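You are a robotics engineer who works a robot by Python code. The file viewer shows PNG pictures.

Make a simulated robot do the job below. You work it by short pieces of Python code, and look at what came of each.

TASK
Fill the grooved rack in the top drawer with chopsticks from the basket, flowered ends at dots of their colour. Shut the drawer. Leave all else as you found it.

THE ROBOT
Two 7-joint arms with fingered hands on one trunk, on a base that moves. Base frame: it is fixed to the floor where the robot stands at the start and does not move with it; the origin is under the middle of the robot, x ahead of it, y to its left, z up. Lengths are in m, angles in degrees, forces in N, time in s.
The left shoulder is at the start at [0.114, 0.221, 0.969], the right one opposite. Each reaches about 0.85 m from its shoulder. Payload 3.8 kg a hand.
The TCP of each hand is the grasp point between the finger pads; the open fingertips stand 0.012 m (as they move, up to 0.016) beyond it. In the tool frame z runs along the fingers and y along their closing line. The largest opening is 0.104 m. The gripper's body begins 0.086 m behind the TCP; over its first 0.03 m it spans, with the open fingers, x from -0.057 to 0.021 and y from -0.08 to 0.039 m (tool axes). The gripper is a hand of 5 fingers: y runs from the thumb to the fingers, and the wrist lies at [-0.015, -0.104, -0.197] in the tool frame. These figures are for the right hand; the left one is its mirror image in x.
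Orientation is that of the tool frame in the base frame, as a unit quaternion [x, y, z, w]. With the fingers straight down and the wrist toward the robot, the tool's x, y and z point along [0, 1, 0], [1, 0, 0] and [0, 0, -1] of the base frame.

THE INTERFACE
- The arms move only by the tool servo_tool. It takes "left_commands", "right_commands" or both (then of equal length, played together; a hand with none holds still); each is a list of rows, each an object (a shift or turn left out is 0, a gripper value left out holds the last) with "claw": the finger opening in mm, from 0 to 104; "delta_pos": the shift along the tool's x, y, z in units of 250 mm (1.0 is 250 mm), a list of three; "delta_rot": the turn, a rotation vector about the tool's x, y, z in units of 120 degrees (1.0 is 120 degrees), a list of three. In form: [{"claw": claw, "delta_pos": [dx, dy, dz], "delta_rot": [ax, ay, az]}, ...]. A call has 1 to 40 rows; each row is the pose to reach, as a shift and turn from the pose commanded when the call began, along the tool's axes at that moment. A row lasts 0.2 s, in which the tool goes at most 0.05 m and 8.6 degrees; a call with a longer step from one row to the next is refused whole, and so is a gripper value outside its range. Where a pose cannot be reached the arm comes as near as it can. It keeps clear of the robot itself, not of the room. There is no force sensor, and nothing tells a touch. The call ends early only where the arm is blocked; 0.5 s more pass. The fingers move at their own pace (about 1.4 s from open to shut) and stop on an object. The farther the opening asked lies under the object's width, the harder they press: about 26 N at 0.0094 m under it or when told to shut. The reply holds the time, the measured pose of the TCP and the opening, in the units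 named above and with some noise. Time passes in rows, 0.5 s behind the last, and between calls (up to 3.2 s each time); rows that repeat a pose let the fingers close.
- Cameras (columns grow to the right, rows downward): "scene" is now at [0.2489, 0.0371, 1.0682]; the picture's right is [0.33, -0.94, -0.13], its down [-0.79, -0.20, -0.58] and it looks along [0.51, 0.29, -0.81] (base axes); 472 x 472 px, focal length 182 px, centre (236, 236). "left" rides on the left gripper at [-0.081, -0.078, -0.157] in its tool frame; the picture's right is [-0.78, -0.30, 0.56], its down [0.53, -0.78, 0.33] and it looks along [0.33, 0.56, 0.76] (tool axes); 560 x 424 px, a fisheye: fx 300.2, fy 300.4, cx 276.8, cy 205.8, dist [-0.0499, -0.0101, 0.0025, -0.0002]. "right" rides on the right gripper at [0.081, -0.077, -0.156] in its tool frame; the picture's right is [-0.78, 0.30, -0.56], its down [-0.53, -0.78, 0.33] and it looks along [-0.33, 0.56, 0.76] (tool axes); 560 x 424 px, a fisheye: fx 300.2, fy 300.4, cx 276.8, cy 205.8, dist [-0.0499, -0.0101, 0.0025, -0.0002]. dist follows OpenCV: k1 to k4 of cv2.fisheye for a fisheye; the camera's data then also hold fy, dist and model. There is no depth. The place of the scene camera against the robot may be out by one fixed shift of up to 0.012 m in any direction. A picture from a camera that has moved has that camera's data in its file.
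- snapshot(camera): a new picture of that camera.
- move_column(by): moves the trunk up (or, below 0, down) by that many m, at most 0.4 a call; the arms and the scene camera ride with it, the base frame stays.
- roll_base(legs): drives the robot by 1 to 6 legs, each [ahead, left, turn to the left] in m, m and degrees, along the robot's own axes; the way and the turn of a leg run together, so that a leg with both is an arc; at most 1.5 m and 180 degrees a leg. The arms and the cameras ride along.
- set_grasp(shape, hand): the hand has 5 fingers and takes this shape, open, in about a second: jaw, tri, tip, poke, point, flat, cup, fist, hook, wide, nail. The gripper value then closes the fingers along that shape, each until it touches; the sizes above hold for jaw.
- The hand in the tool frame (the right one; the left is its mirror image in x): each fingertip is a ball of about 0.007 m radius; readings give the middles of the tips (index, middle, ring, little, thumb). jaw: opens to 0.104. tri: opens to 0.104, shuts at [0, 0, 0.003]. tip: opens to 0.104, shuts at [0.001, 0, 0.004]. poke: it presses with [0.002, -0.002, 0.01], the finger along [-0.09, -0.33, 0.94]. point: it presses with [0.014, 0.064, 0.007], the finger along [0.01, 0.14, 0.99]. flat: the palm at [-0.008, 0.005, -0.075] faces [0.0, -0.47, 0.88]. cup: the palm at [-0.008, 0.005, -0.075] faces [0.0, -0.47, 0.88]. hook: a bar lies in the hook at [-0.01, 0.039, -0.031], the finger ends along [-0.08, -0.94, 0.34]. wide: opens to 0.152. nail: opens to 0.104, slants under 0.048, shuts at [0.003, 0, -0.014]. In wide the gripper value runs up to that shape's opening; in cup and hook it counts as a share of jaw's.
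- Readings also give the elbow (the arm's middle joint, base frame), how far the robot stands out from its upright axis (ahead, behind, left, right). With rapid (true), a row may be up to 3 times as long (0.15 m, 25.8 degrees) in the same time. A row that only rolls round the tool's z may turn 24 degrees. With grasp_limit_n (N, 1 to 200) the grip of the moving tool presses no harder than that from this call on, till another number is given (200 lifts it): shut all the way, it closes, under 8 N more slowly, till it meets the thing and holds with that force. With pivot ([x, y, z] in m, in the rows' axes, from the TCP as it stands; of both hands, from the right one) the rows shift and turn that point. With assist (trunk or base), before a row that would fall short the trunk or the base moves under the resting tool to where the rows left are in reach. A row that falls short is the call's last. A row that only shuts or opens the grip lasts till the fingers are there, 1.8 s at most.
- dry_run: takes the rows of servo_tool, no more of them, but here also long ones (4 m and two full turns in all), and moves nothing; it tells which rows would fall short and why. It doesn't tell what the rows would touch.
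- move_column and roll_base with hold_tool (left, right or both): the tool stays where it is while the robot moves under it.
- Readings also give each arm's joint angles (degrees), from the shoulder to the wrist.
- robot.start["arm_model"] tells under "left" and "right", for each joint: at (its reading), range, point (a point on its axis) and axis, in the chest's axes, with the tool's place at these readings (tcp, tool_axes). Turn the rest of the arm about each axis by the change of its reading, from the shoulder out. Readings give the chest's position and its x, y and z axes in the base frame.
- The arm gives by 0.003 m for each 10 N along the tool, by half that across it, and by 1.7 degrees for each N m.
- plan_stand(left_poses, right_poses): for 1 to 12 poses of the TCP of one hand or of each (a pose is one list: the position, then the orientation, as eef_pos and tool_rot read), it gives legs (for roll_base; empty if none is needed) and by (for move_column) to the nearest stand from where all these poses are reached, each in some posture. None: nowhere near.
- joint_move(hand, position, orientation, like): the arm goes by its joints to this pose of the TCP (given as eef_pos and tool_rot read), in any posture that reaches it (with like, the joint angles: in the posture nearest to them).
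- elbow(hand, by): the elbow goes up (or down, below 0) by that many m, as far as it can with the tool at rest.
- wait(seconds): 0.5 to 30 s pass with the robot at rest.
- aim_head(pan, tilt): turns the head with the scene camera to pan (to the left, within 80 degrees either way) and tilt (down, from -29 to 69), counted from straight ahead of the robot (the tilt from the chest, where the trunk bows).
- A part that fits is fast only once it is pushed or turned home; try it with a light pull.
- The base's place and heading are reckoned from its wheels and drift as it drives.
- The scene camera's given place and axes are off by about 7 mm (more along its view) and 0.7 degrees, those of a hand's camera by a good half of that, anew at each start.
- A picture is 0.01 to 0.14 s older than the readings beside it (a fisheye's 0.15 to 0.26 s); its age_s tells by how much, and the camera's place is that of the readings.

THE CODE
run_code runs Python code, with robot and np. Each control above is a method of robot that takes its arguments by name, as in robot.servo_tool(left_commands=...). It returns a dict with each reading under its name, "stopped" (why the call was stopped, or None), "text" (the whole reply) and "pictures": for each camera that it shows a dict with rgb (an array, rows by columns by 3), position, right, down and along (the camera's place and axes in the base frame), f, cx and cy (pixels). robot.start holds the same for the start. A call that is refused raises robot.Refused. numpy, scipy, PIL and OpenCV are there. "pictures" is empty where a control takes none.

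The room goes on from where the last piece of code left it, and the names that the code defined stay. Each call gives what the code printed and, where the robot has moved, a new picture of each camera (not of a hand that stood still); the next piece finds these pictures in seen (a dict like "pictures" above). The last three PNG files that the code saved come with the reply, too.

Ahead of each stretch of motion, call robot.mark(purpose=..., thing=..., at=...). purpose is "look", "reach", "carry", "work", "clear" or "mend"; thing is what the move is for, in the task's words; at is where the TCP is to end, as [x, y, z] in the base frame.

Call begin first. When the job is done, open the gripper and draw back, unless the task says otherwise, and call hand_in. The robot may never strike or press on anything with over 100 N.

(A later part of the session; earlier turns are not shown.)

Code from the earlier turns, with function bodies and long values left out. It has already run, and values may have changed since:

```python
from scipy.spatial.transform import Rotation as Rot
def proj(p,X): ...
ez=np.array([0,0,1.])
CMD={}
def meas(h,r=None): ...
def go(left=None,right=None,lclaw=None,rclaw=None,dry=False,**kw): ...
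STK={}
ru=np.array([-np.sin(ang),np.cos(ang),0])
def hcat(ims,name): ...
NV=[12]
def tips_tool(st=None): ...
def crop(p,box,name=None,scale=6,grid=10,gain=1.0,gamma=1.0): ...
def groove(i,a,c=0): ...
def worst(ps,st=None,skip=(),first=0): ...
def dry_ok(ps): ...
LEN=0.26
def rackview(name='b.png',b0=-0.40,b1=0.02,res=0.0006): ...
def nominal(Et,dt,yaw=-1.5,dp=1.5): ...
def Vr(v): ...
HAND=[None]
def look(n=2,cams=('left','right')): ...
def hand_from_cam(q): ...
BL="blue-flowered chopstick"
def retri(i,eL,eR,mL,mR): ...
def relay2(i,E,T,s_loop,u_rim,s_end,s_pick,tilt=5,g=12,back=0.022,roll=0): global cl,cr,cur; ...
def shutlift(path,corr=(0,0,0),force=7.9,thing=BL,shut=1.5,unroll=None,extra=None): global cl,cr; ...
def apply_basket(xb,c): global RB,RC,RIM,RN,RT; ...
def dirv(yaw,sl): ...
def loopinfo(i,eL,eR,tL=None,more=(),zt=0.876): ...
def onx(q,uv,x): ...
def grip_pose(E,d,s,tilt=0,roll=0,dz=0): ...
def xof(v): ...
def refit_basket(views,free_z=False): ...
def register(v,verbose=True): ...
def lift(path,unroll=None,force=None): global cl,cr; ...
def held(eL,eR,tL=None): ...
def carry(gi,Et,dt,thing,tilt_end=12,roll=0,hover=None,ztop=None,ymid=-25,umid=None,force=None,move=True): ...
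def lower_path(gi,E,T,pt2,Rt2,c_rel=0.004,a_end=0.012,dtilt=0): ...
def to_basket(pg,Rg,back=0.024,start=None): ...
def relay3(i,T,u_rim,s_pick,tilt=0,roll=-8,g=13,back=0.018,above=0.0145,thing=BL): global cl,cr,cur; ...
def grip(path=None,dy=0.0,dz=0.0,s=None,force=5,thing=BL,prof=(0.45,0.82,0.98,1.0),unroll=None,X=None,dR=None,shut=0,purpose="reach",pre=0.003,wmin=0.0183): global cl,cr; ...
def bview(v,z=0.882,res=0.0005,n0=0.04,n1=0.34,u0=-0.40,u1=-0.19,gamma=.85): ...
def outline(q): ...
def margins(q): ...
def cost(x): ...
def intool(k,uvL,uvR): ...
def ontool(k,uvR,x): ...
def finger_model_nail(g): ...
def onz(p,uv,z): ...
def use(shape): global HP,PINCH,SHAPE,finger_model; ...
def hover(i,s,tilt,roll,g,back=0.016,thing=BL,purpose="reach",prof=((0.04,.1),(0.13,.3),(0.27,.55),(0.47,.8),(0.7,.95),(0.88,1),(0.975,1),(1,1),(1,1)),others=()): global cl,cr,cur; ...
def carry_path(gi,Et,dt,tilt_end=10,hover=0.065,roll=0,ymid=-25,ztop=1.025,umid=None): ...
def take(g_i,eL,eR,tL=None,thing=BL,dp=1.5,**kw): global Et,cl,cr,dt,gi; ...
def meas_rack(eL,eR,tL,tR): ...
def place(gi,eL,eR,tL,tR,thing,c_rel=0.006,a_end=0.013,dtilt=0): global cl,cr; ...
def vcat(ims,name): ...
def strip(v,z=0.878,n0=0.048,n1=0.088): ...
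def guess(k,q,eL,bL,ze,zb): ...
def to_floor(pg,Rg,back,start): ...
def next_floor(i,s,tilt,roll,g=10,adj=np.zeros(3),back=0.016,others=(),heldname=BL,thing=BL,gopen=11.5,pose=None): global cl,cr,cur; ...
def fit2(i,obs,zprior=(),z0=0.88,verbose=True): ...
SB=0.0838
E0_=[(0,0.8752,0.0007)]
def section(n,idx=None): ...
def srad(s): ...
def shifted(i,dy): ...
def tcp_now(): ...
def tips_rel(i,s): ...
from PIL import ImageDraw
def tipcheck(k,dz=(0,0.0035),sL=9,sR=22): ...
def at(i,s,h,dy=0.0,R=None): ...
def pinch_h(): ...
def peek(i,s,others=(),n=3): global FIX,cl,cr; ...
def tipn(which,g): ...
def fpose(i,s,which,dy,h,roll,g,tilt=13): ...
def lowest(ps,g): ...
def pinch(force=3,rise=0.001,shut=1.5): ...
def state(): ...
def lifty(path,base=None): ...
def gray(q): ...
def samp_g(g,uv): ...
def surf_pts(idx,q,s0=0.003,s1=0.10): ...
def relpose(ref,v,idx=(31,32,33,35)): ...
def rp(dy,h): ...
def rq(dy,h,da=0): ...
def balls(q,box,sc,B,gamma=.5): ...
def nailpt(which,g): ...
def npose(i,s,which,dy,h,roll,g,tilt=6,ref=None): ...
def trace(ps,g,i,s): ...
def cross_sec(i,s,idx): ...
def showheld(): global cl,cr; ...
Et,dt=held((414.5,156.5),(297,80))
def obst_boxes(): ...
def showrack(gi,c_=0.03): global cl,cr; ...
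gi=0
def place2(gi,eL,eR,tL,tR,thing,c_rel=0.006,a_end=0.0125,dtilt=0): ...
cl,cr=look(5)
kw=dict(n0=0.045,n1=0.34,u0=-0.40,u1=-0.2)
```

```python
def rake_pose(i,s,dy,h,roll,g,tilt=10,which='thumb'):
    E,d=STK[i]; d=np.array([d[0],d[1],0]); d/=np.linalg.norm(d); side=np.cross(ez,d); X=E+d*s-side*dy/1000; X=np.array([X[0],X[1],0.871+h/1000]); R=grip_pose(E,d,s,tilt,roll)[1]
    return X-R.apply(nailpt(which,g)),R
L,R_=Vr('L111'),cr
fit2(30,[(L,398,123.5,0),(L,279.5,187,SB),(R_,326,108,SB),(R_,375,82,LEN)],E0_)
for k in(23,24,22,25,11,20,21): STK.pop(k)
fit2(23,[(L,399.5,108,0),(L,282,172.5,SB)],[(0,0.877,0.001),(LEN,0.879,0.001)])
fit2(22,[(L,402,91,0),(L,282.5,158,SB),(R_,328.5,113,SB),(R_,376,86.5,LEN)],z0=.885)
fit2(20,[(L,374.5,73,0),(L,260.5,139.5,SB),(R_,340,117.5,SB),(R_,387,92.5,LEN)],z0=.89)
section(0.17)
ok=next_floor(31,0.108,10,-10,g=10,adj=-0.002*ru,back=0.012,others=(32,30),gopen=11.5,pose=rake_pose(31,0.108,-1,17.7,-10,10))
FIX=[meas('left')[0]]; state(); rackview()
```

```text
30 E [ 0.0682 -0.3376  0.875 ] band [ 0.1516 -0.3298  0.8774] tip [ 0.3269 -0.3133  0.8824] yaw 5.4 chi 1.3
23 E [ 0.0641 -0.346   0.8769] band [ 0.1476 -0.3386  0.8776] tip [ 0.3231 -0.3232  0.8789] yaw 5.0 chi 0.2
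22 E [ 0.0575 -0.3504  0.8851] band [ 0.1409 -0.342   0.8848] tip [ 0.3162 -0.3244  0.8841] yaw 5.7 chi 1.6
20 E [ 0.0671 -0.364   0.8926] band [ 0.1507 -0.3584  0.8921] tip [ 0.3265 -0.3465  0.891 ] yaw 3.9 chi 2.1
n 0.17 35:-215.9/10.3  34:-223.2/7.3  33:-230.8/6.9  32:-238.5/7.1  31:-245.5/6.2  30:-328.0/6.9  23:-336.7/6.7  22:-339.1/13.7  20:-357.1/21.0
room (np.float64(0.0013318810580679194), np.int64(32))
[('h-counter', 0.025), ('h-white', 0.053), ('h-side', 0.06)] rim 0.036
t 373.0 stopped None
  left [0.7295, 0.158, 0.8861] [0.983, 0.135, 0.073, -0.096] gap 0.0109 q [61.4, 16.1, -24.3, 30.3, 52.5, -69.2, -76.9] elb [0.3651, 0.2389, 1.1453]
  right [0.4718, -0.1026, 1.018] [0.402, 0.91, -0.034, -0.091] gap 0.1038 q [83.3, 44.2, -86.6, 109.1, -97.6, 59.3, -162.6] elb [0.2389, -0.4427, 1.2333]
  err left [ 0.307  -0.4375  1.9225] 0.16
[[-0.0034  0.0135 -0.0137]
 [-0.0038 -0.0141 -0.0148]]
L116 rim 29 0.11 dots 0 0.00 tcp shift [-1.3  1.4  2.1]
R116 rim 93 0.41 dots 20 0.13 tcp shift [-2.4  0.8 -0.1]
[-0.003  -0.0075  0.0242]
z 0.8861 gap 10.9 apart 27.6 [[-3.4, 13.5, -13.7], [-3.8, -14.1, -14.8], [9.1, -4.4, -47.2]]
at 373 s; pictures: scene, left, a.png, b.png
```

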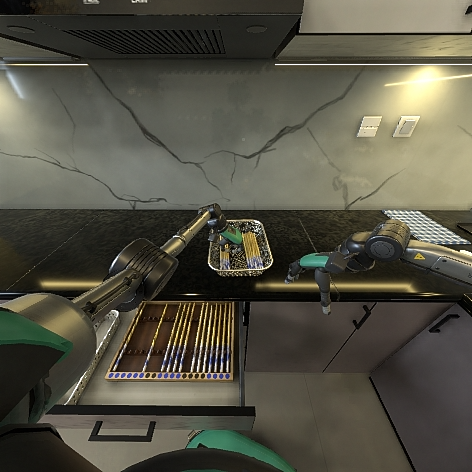

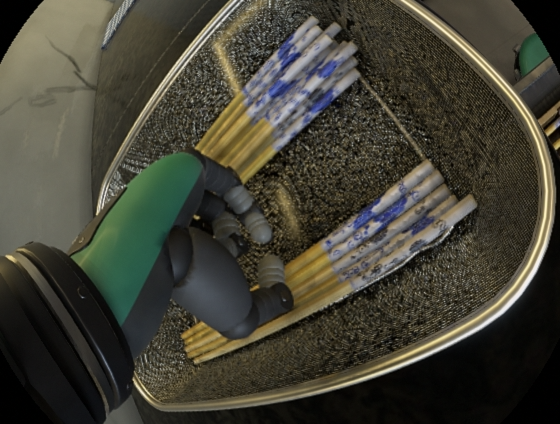

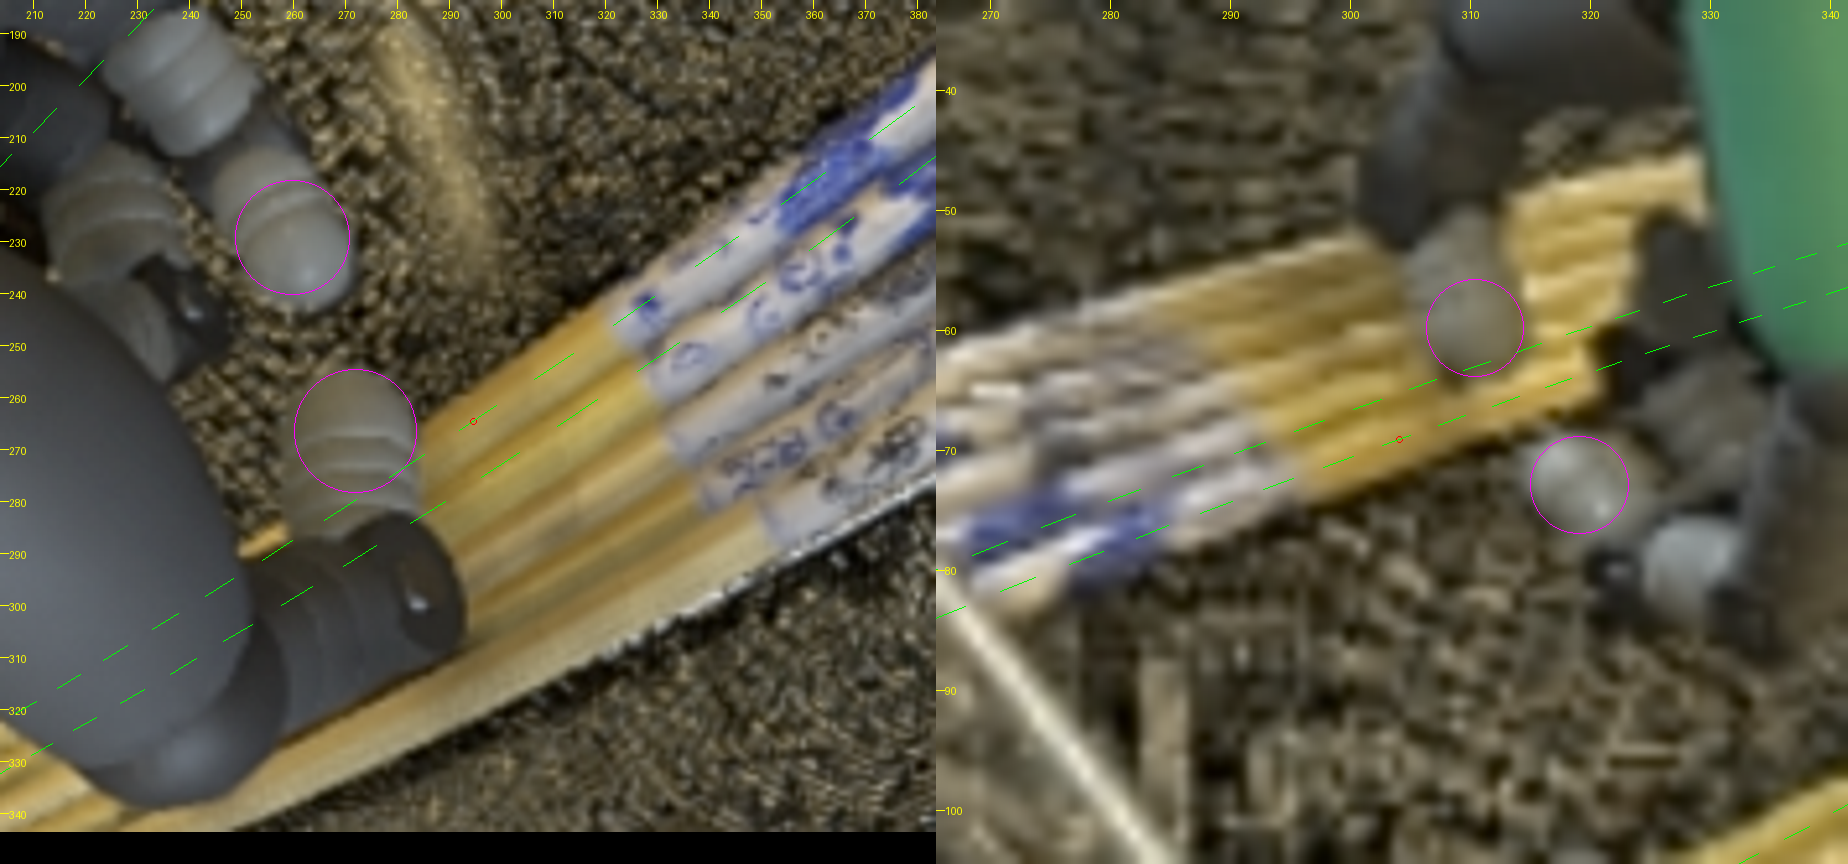

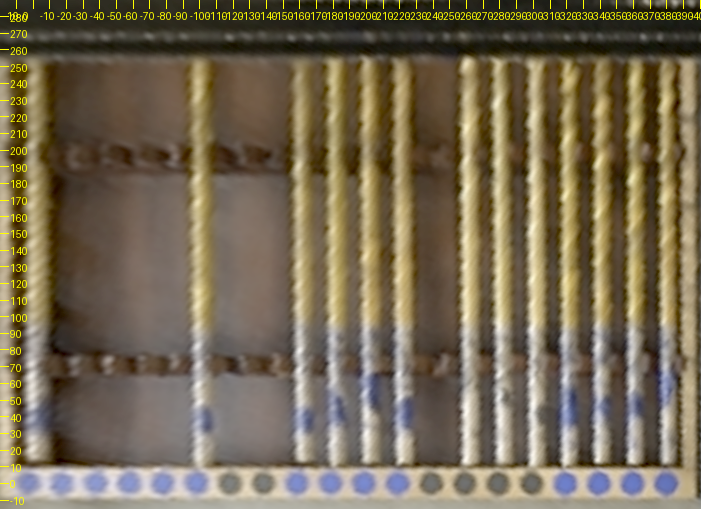

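```python
OFF=[CMD['left'][0]-meas('left')[0]]; s1=0.105; TILT=12; cross_sec(31,s1,[33,32,31,30])
def npath(i,s,L_,g=10): return [npose(i,s,w,dy,h,ro,g,tilt=TILT) for w,dy,h,ro in L_]
ps=npath(31,s1,[('thumb',0.5,23,-10),('thumb',0.5,18,-10),('thumb',0.5,15.8,-10),('thumb',2,15.6,-10),('thumb',8,15.0,-10),('thumb',16,13.6,-8),('thumb',24,12.4,-6),('thumb',30,11.8,-5),('thumb',30,18,-6),('thumb',21,23,-8),('thumb',11,23,-10),('thumb',8,22,-10),('thumb',8,22,-10)],11)
trace(ps[2:9],11,31,s1)
if dry_ok(ps):
    robot.mark(purpose="reach",thing=BL,at=list(ps[-1][0])); go(left=ps); state(); peek(31,s1,(32,30))
```

```text
33: -14.7/6.8  32: -7.0/7.0  31: 0.0/6.2  30: 82.2/7.1
  ip -21.2/25.0  thumb   0.5/15.8  index  25.9/ 9.9  dip  43.1/ 9.6
  ip -19.7/24.8  thumb   2.0/15.6  index  27.4/ 9.7  dip  44.6/ 9.4
  ip -13.7/24.2  thumb   8.0/15.0  index  33.4/ 9.1  dip  50.6/ 8.8
  ip  -6.0/22.1  thumb  16.0/13.6  index  41.6/ 8.6  dip  58.8/ 8.9
  ip   1.7/20.1  thumb  24.0/12.4  index  49.7/ 8.3  dip  66.9/ 9.2
  ip   7.6/19.1  thumb  30.0/11.8  index  55.8/ 8.2  dip  72.9/ 9.3
  ip   7.7/25.7  thumb  30.0/18.0  index  55.7/13.9  dip  72.9/14.8
t 375.8 stopped None
  left [0.7312, 0.1501, 0.8749] [0.982, 0.134, 0.092, -0.099] gap 0.011 q [59.1, 15.7, -24.4, 32.8, 51.4, -67.0, -76.5] elb [0.3633, 0.2368, 1.1325]
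  right [0.4718, -0.1026, 1.018] [0.402, 0.91, -0.034, -0.091] gap 0.1038 q [83.3, 44.2, -86.6, 109.1, -97.6, 59.3, -162.6] elb [0.2389, -0.4427, 1.2333]
  err left [ 1.0916 -0.3134  1.3012] 0.32
z 0.8749 gap 11.0 apart 25.7 [[-3.4, 13.5, -13.7], [-1.8, -12.1, -15.0], [9.1, -4.4, -47.2]]
L117 rim 7 0.09 dots 0 0.00 tcp shift [-0.2  0.4  1.3]
R117 rim 92 0.43 dots 20 0.13 tcp shift [-2.4  1.  -0.1]
rel [-0.0036 -0.0183  0.0146] pinch h 17.9 [(35.4, 15.6), (10.5, 21.6)]
at 376 s; pictures: scene, left, a.png
```

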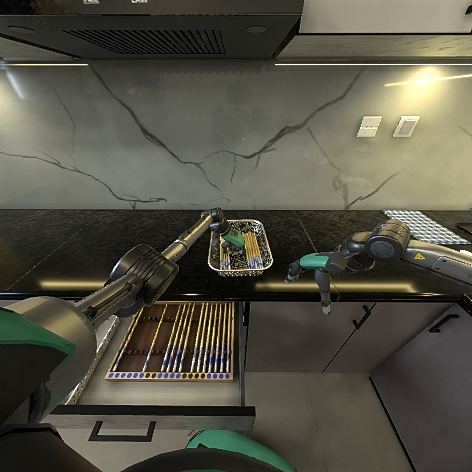

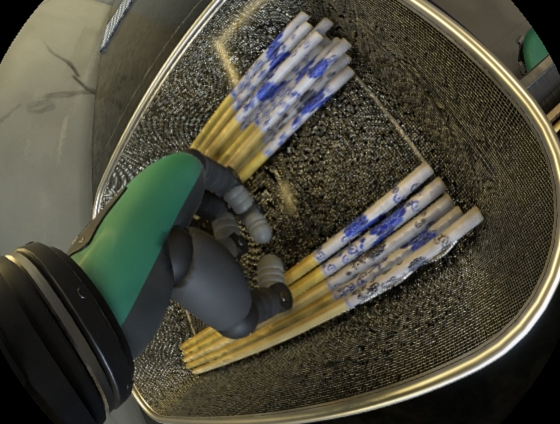

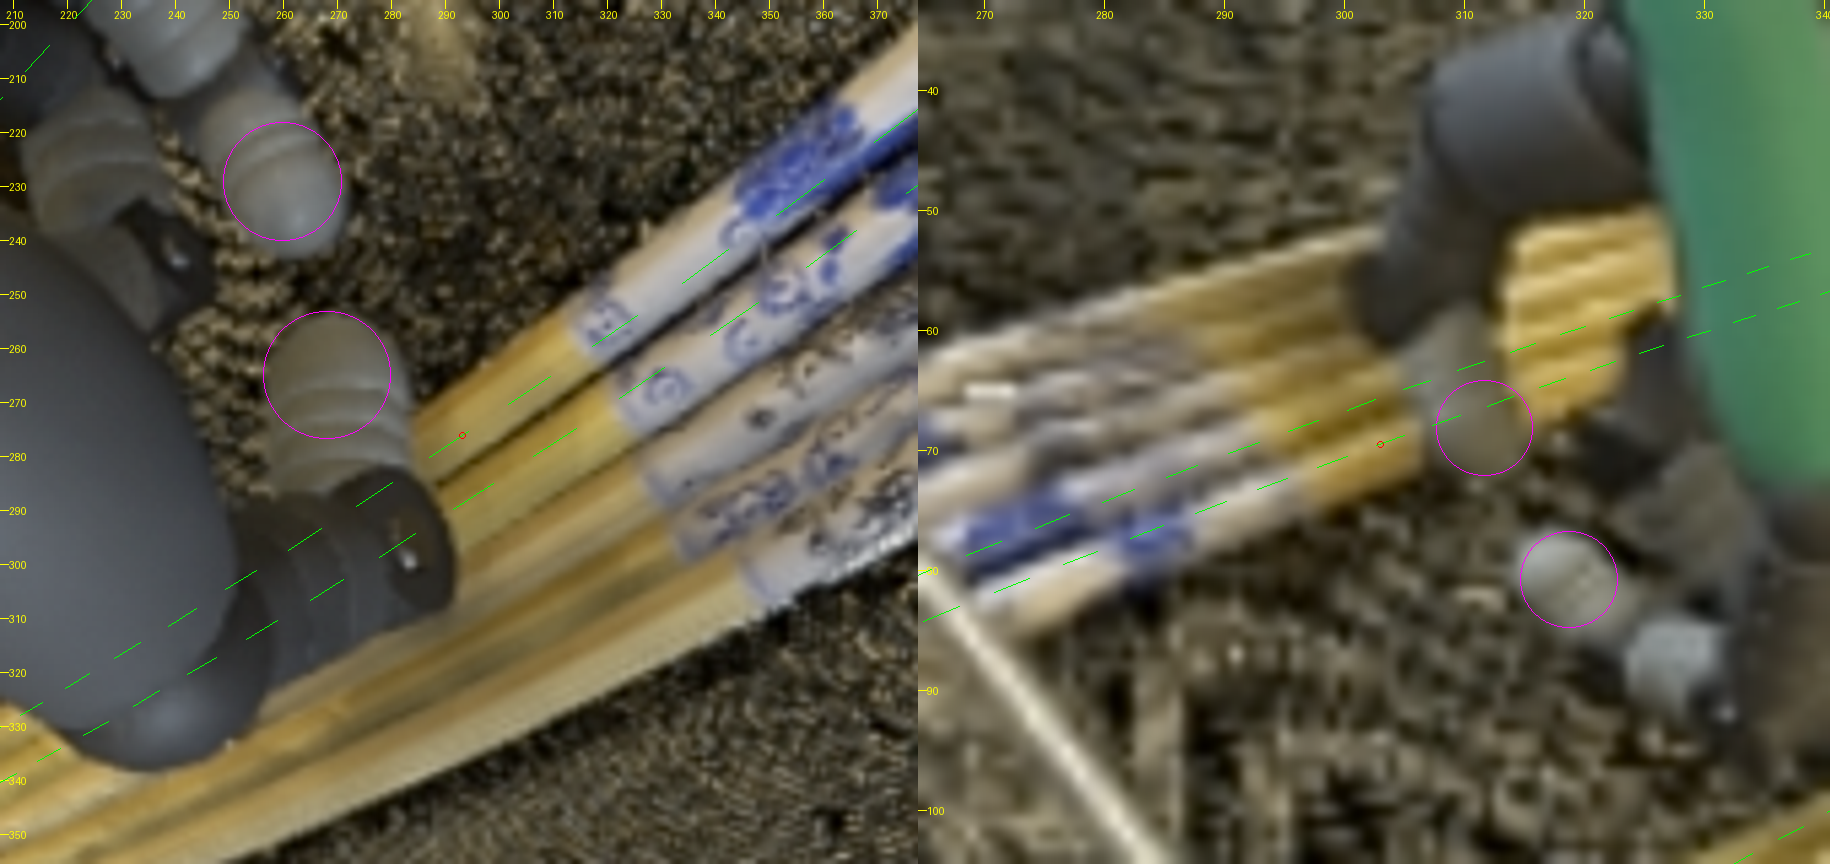

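```python
OFF=[CMD['left'][0]-meas('left')[0]]
ps=npath(31,s1,[('thumb',1,21,-11),('thumb',-2.5,19,-12),('thumb',-2.5,16,-12),('thumb',-2.3,14.3,-12),('thumb',-1.5,14,-12),('thumb',1,13.5,-11),('thumb',5,12.8,-9),('thumb',11,11.8,-6),('thumb',18,10.8,-3),('thumb',24,10,-1),('thumb',29,9.6,0),('thumb',30.5,9.3,0),('thumb',30.5,9.3,0)],11)
trace(ps[2:],11,31,s1)
if dry_ok(ps):
    robot.mark(purpose="reach",thing=BL,at=list(ps[-1][0])); go(left=ps); state(); peek(31,s1,(32,30))
    hcat([crop(cl,(150,60,500,380),None,3,10,gamma=.6),crop(cr,(270,40,370,125),None,9,5,gamma=.6)],'a.png')
```

```text
ip -23.9/26.0  thumb  -2.5/16.0  index  22.6/ 9.2  dip  39.8/ 8.3
  ip -23.7/24.3  thumb  -2.3/14.3  index  22.8/ 7.5  dip  40.0/ 6.6
  ip -22.9/24.0  thumb  -1.5/14.0  index  23.6/ 7.2  dip  40.8/ 6.3
  ip -20.6/23.1  thumb   1.0/13.5  index  26.3/ 7.2  dip  43.5/ 6.5
  ip -16.9/21.6  thumb   5.0/12.8  index  30.5/ 7.4  dip  47.7/ 7.3
  ip -11.3/19.5  thumb  11.0/11.8  index  36.7/ 7.7  dip  53.9/ 8.6
  ip  -4.7/17.3  thumb  18.0/10.8  index  43.9/ 8.1  dip  61.0/ 9.8
  ip   1.1/15.7  thumb  24.0/10.0  index  50.0/ 8.2  dip  67.0/10.5
  ip   6.0/14.9  thumb  29.0/ 9.6  index  55.0/ 8.2  dip  72.0/10.9
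  ip   7.5/14.6  thumb  30.5/ 9.3  index  56.5/ 7.9  dip  73.5/10.6
  ip   7.5/14.6  thumb  30.5/ 9.3  index  56.5/ 7.9  dip  73.5/10.6
t 378.7 stopped None
  left [0.7376, 0.1272, 0.8671] [0.985, 0.142, 0.1, -0.017] gap 0.0107 q [59.8, 13.5, -18.8, 25.8, 57.9, -62.4, -84.9] elb [0.3621, 0.2322, 1.1352]
  right [0.4716, -0.1025, 1.0182] [0.402, 0.91, -0.034, -0.091] gap 0.1038 q [83.4, 44.2, -86.6, 109.2, -97.6, 59.3, -162.6] elb [0.2389, -0.4427, 1.2333]
  err left [ 1.0947 -0.0328  3.6724] 0.36
z 0.8671 gap 10.7 apart 24.0 [[-3.0, 11.7, -14.3], [-2.7, -12.3, -14.9], [9.1, -4.4, -47.2]]
L118 rim 1 0.00 dots 0 0.00 tcp shift [0. 0. 0.]
R118 rim 95 0.53 dots 20 0.15 tcp shift [-2.4  0.7 -0.2]
rel [-0.0005 -0.0426  0.0005] pinch h 6.5 [(55.8, 7.4), (31.8, 8.2)]
at 379 s; pictures: scene, left, a.png
```

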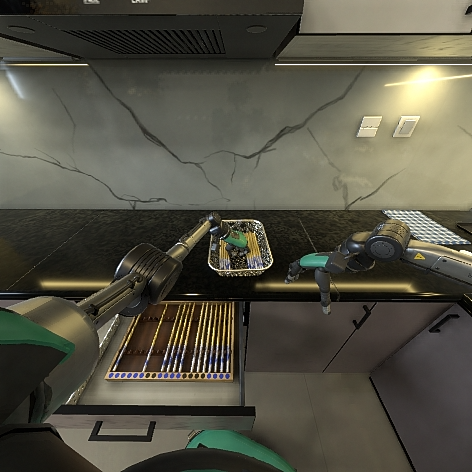

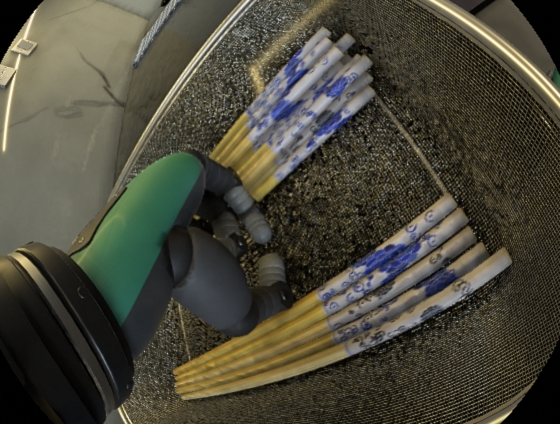

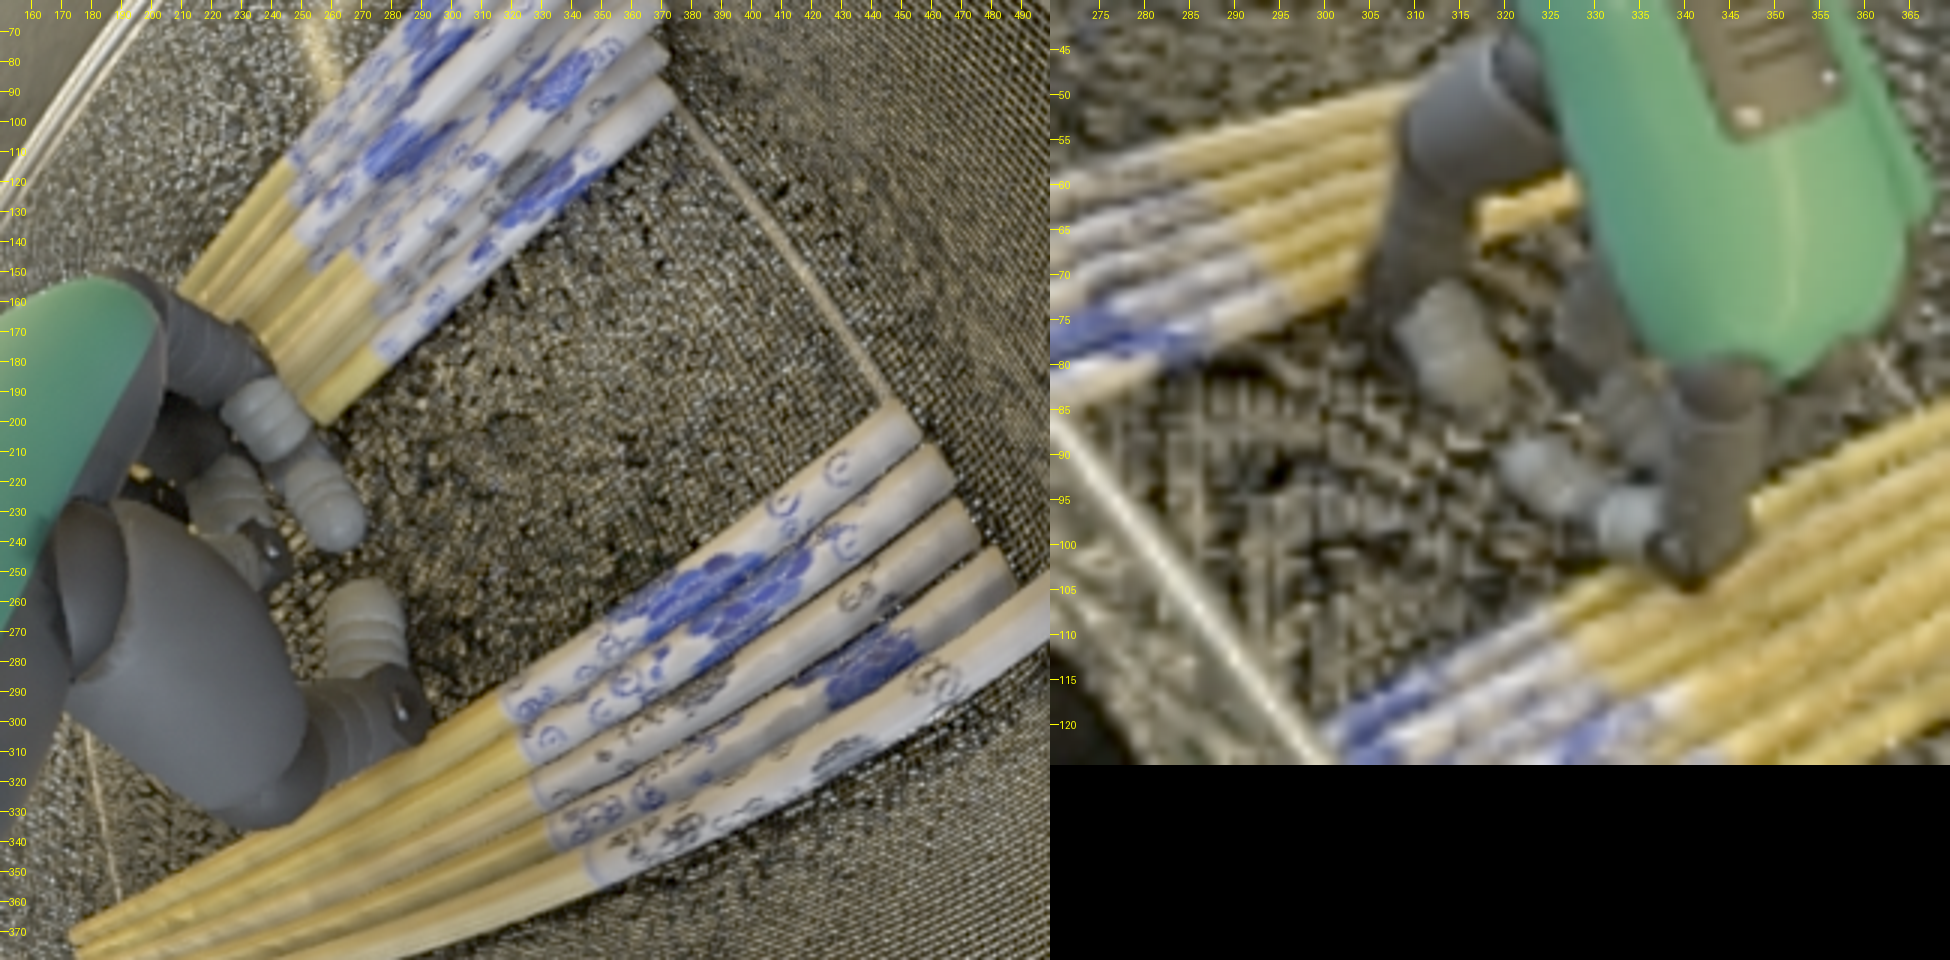

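```python
p0,R0=CMD['left']; E,d=STK[31]; side=np.cross(ez,d); side/=np.linalg.norm(side); NT={}
robot.mark(purpose="mend",thing=BL,at=list(p0+ez*0.035))
def rolled(R,a): return Rot.from_rotvec(-np.array([d[0],d[1],0])*np.radians(a))*R
go(left=[(p0+ez*0.008,R0),(p0+ez*0.02,rolled(R0,3)),(p0+ez*0.03,rolled(R0,7)),(p0+ez*0.034,rolled(R0,10))],lclaw=[None,48,48,48]); state(); NT[48]=tips_tool()
cl,cr=look(3); v48=NV[0]; im1=[crop(cl,(170,120,370,380),None,3,10,gamma=.5),crop(cr,(285,15,385,115),None,7.8,10,gamma=.5)]
go(left=[(p0+ez*0.038,rolled(R0,12))]*2,lclaw=76); state(); NT[76]=tips_tool()
cl,cr=look(3); FIX=[meas('left')[0]]; hcat(im1,'a.png'); hcat([crop(cl,(170,120,370,380),None,3,10,gamma=.5),crop(cr,(285,15,385,115),None,7.8,10,gamma=.5)],'b.png'); print(tips_rel(31,s1))
```

```text
t 380.0 stopped None
  left [0.7377, 0.1269, 0.8986] [0.979, 0.151, 0.115, 0.069] gap 0.0484 q [53.5, 17.1, -12.7, 38.1, 64.5, -66.1, -84.7] elb [0.3467, 0.2529, 1.1125]
  right [0.4718, -0.1025, 1.0181] [0.402, 0.91, -0.034, -0.091] gap 0.1038 q [83.3, 44.2, -86.6, 109.1, -97.6, 59.3, -162.6] elb [0.2389, -0.4427, 1.2333]
  err left [ 1.1947 -0.3328  1.1724] 0.2
z 0.8986 gap 48.4 apart 62.5 [[-0.9, 30.9, -14.0], [-0.6, -31.6, -14.8], [9.1, -4.4, -47.2]]
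L119 rim 7 0.33 dots 0 0.00 tcp shift [ 0.8 -0.7  1.8]
R119 rim 88 0.41 dots 20 0.13 tcp shift [-2.4  0.8 -0. ]
t 380.9 stopped None
  left [0.738, 0.1269, 0.9034] [0.978, 0.153, 0.115, 0.085] gap 0.0741 q [53.1, 17.4, -11.4, 38.2, 66.0, -66.5, -85.7] elb [0.3428, 0.2537, 1.1112]
  right [0.4718, -0.1026, 1.018] [0.402, 0.91, -0.034, -0.091] gap 0.1038 q [83.3, 44.2, -86.6, 109.1, -97.6, 59.3, -162.6] elb [0.2389, -0.4427, 1.2333]
  err left [ 1.4947 -0.3328  1.9724] 0.28
z 0.9034 gap 74.1 apart 91.0 [[1.1, 45.5, 4.0], [-1.2, -45.5, 2.4], [9.1, -4.4, -47.2]]
L120 rim 5 0.09 dots 0 0.00 tcp shift [0.4 1.4 1.6]
R120 rim 85 0.38 dots 20 0.12 tcp shift [-2.4  1.  -0.1]
[(87.8, 38.8), (-1.6, 21.6)]
at 381 s; pictures: scene, left, a.png, b.png
```

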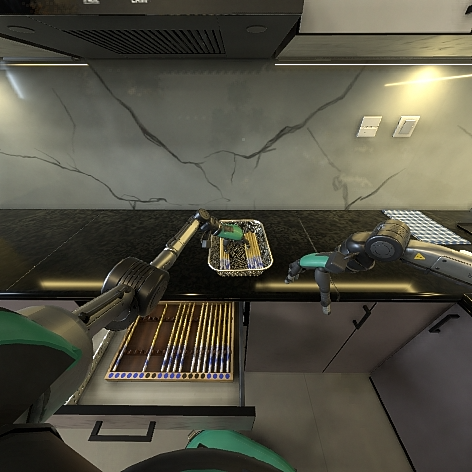

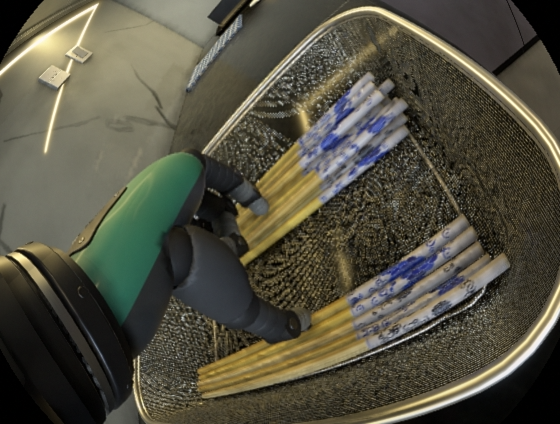

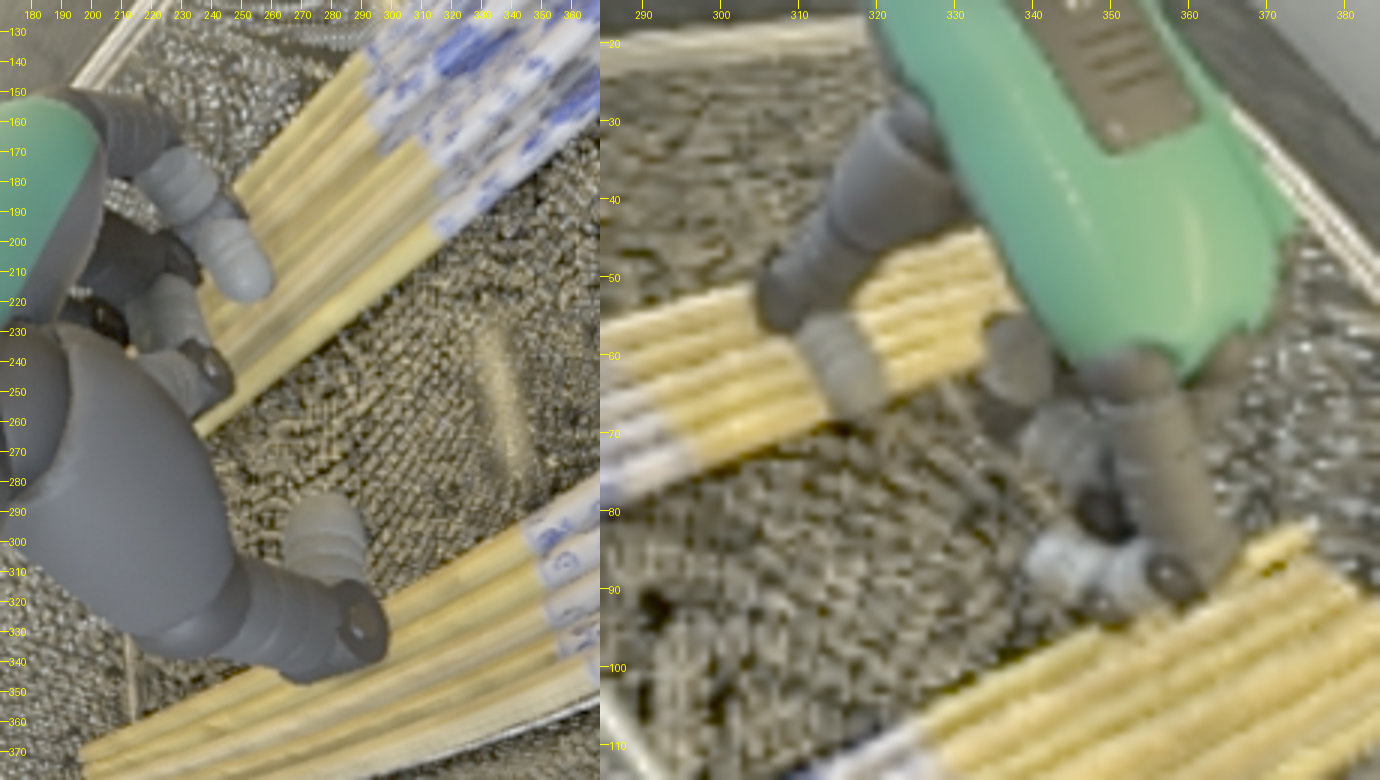

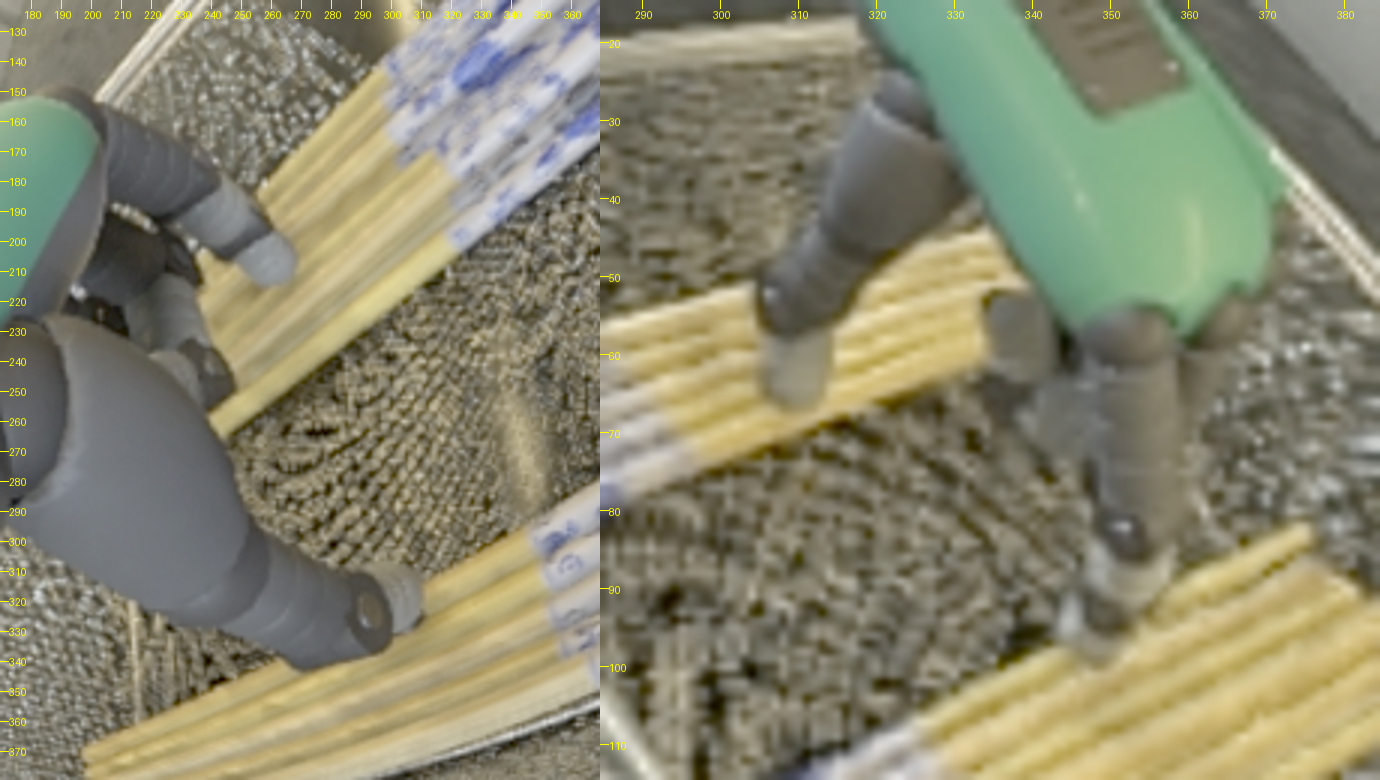

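```python
def tipv(which,g):
    """fingertip middles of the nail shape, wide open"""
    return np.array([0.0,g/2000+0.0073,0.004]) if which=='index' else np.array([-0.0007,-g/2000-0.0078,0.0024])
def ovl2(q,box,sc,idx,B=(),gamma=.6):
    p,R=HAND[0]; im=crop(q,box,None,sc,5 if sc>12 else 10,gamma=gamma); dr=ImageDraw.Draw(im); f=lambda c:((c[0]-box[0]+.5)*sc,(c[1]-box[1]+.5)*sc)
    for i in idx:
        E,d=STK[i]; P=proj(q,E+np.linspace(0,LEN,53)[:,None]*d)
        for k in range(0,52,2): dr.line([*f(P[k]),*f(P[k+1])],fill=(0,255,0))
    for x,r in B:
        X=p+R.apply(x); u,v=f(proj(q,X)); rr=r/np.linalg.norm(X-q['position'])*300*sc; dr.ellipse([u-rr,v-rr,u+rr,v+rr],outline=(255,0,255))
    return im
Bw=[(tipv('thumb',76),0.0076),(tipv('index',76),0.007)]
hcat([ovl2(cl,(270,230,420,370),6.3,[31,32,33,35],Bw),ovl2(cr,(275,45,330,95),17.5,[31,32,33,35],Bw)],'a.png')
```

```text
at 381 s; pictures: a.png
```

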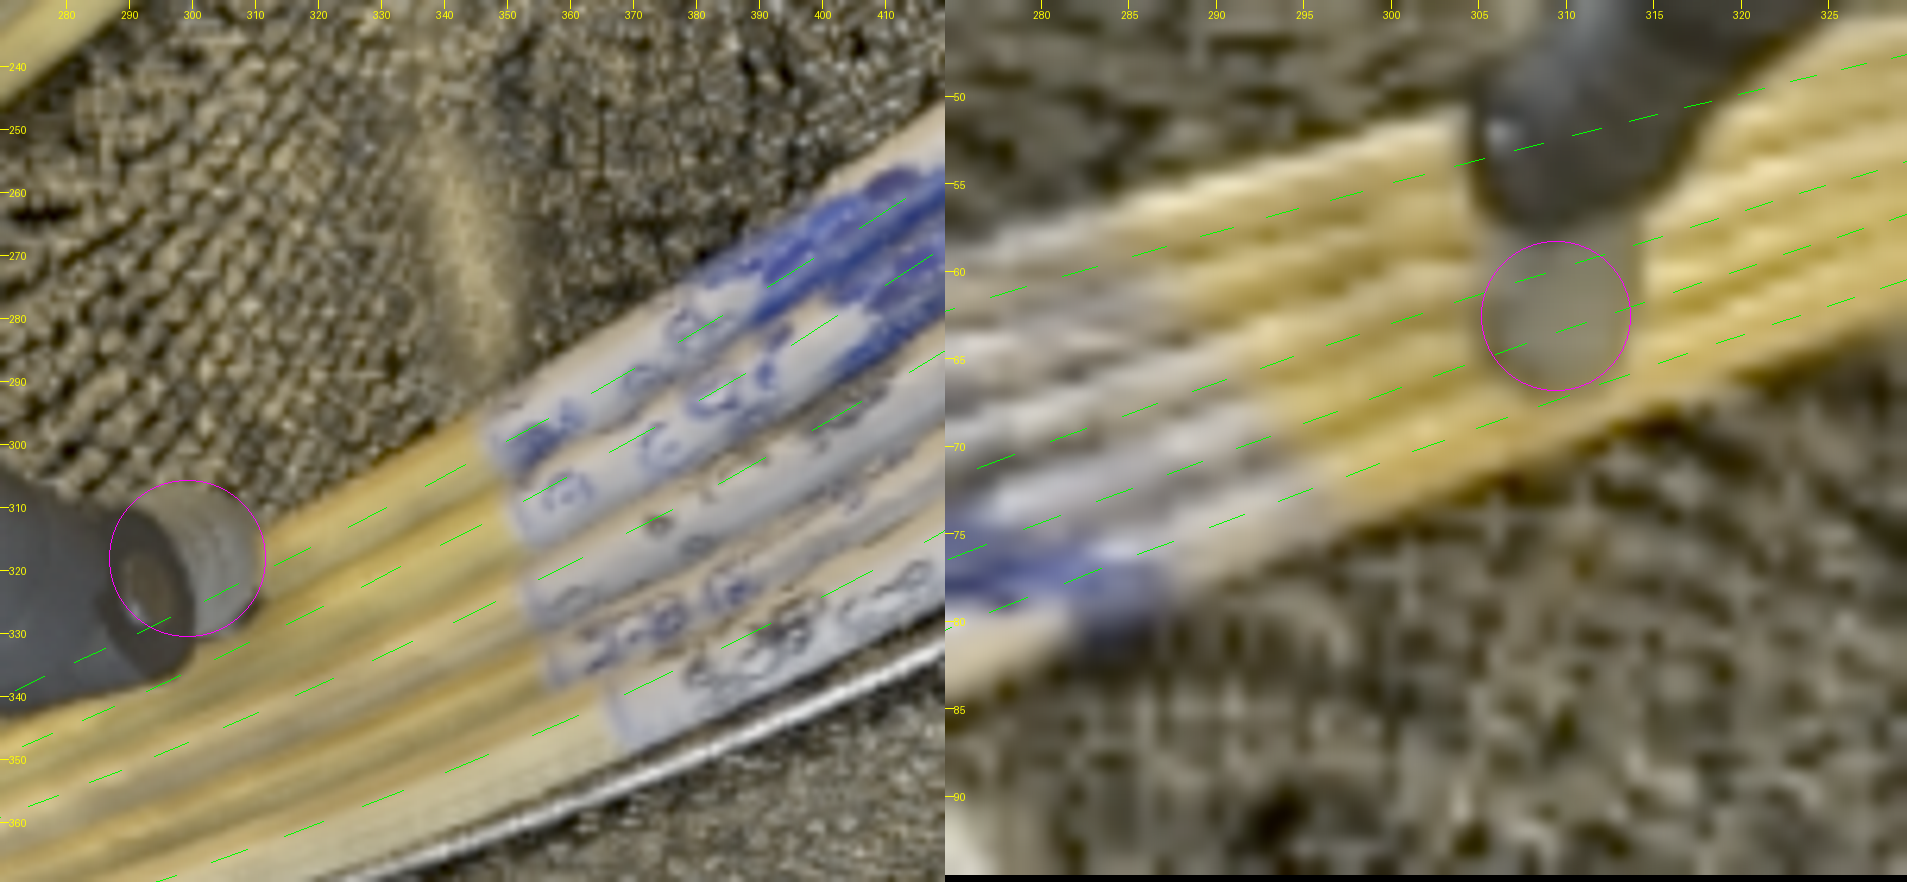

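```python
_nailpt=nailpt
def nailpt(which,g): return tipv(which,g) if g>70 and which in('thumb','index') else _nailpt(which,g)
OFF=[CMD['left'][0]-meas('left')[0]]; TILT=12
p,R=tcp_now(); print(np.degrees((grip_pose(*STK[31],s1,12,12)[1]*R.inv()).as_rotvec()))
ps=npath(31,s1,[('thumb',-3.5,20,12),('thumb',-4,16.5,12),('thumb',-4,14,12),('thumb',-3.7,13,12),('thumb',-3.2,12.5,12)],76)
robot.mark(purpose="mend",thing=BL,at=list(ps[-1][0])); go(left=ps); state(); cl,cr=look(3); print(tips_rel(31,s1))
hcat([ovl2(cl,(270,230,420,370),6.3,[31,32,33,35],Bw),ovl2(cr,(275,45,330,95),17.5,[31,32,33,35],Bw)],'a.png')
```

```text
[-0.3722 -0.3282 -0.3932]
t 382.3 stopped None
  left [0.731, 0.1251, 0.8991] [0.977, 0.154, 0.121, 0.086] gap 0.0767 q [49.6, 18.0, -11.1, 43.2, 66.0, -66.1, -84.4] elb [0.3362, 0.2563, 1.0964]
  right [0.4706, -0.1033, 1.0186] [0.402, 0.911, -0.034, -0.09] gap 0.1038 q [83.3, 44.2, -86.6, 109.1, -97.6, 59.3, -162.6] elb [0.2389, -0.4427, 1.2333]
  err left [ 2.7061 -1.1325  6.5021] 0.51
z 0.8991 gap 76.7 apart 90.3 [[1.1, 45.5, 4.0], [0.9, -44.8, 3.1], [9.1, -4.4, -47.2]]
L121 rim 1 0.00 dots 0 0.00 tcp shift [0. 0. 0.]
R121 rim 88 0.41 dots 20 0.13 tcp shift [-3.3  0.2 -0.2]
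[(88.1, 28.7), (-0.5, 11.0)]
at 382 s; pictures: scene, left, a.png
```

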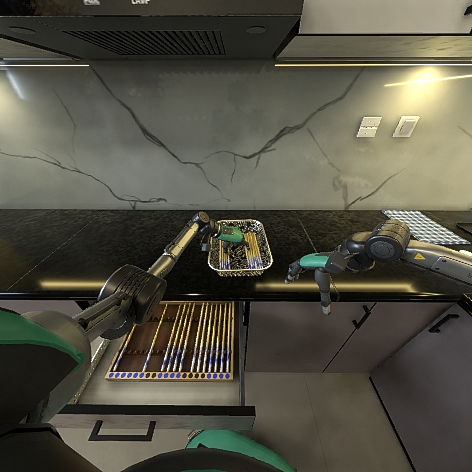

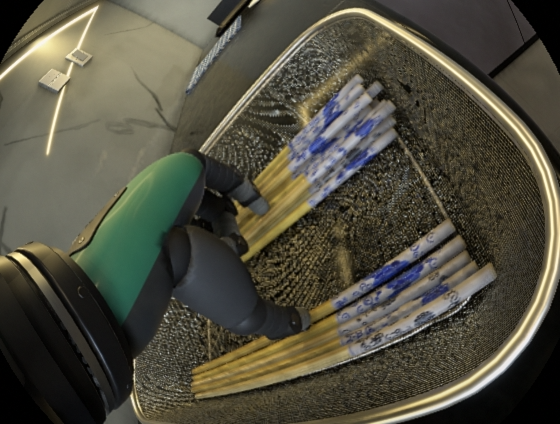

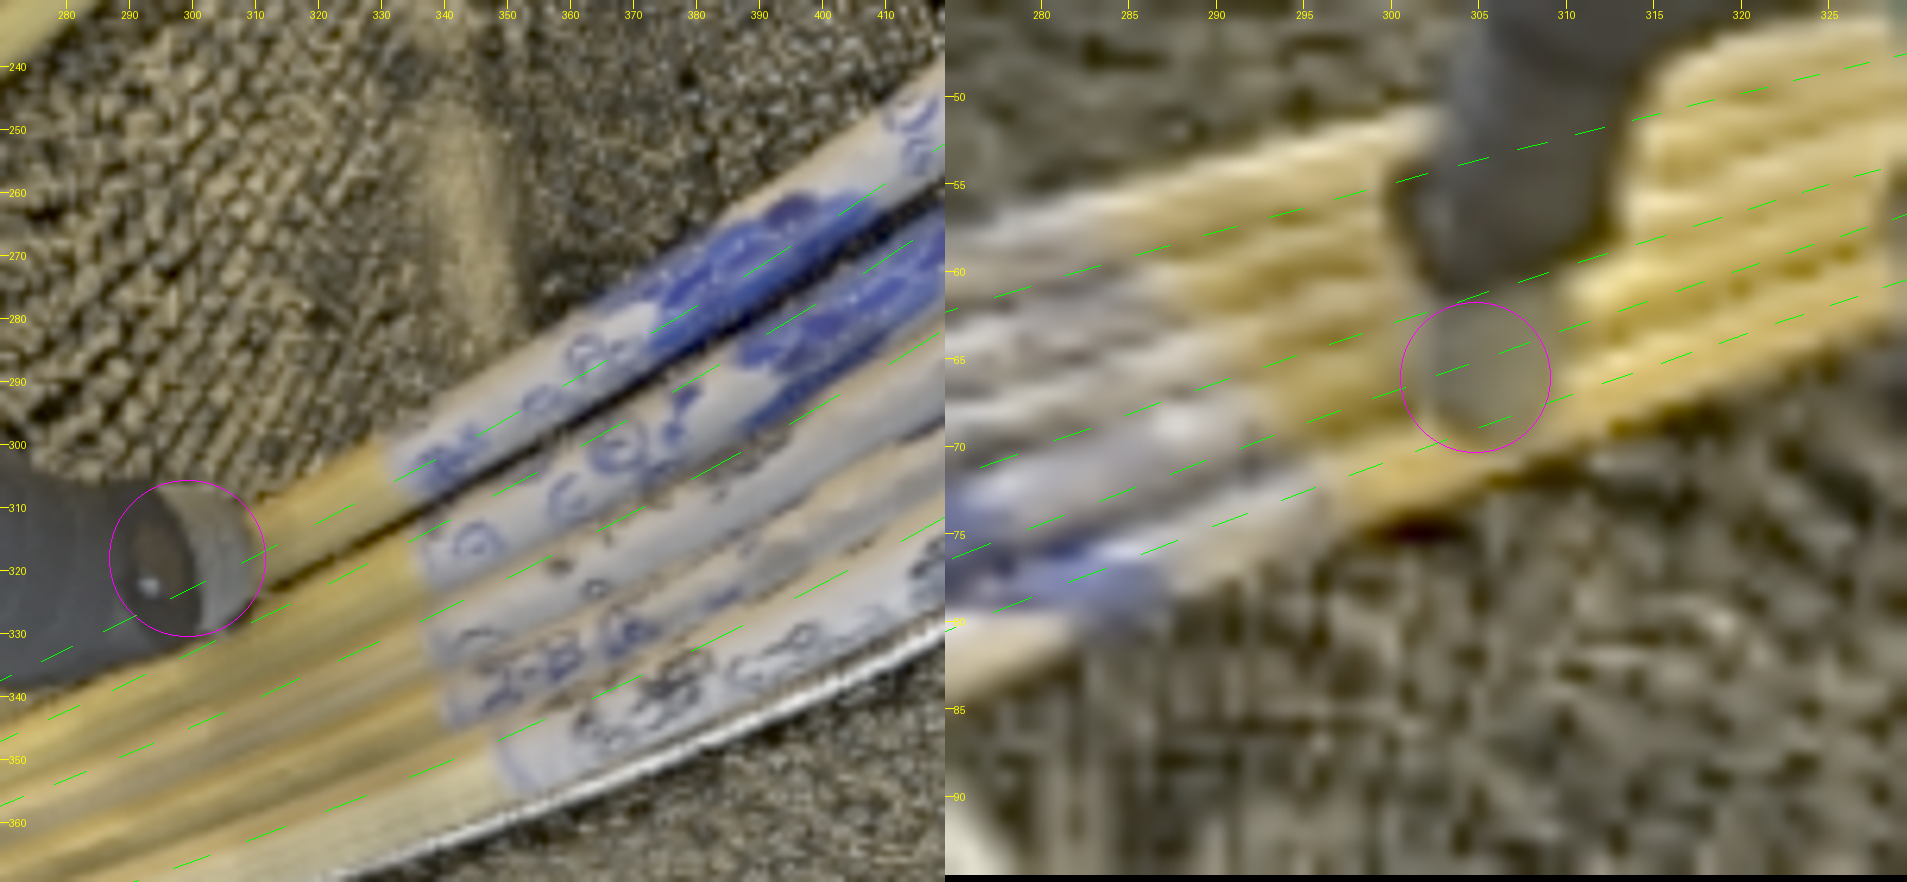

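```python
cl,cr=look(3)
hcat([ovl2(cl,(270,230,420,370),6.3,[31,32,33,35],Bw),ovl2(cr,(275,45,330,95),17.5,[31,32,33,35],Bw)],'a.png')
q=relpose('L120','L%d'%NV[0],idx=(33,35)); p,R=hand_from_cam(q); X=p+R.apply(tipv('thumb',76)); E,d=STK[31]; side=np.cross(ez,d); print(-(X-E)@side,X[2]-0.871)
```

```text
L122 rim 1 0.00 dots 0 0.00 tcp shift [0. 0. 0.]
R122 rim 88 0.41 dots 20 0.13 tcp shift [-3.3  0.2 -0.2]
L122 pinch [ 0.1662 -0.2858  0.9116] h 40.6 rms 1.79
-0.0006488711887694683 0.017180347397899087
at 382 s; pictures: a.png
```

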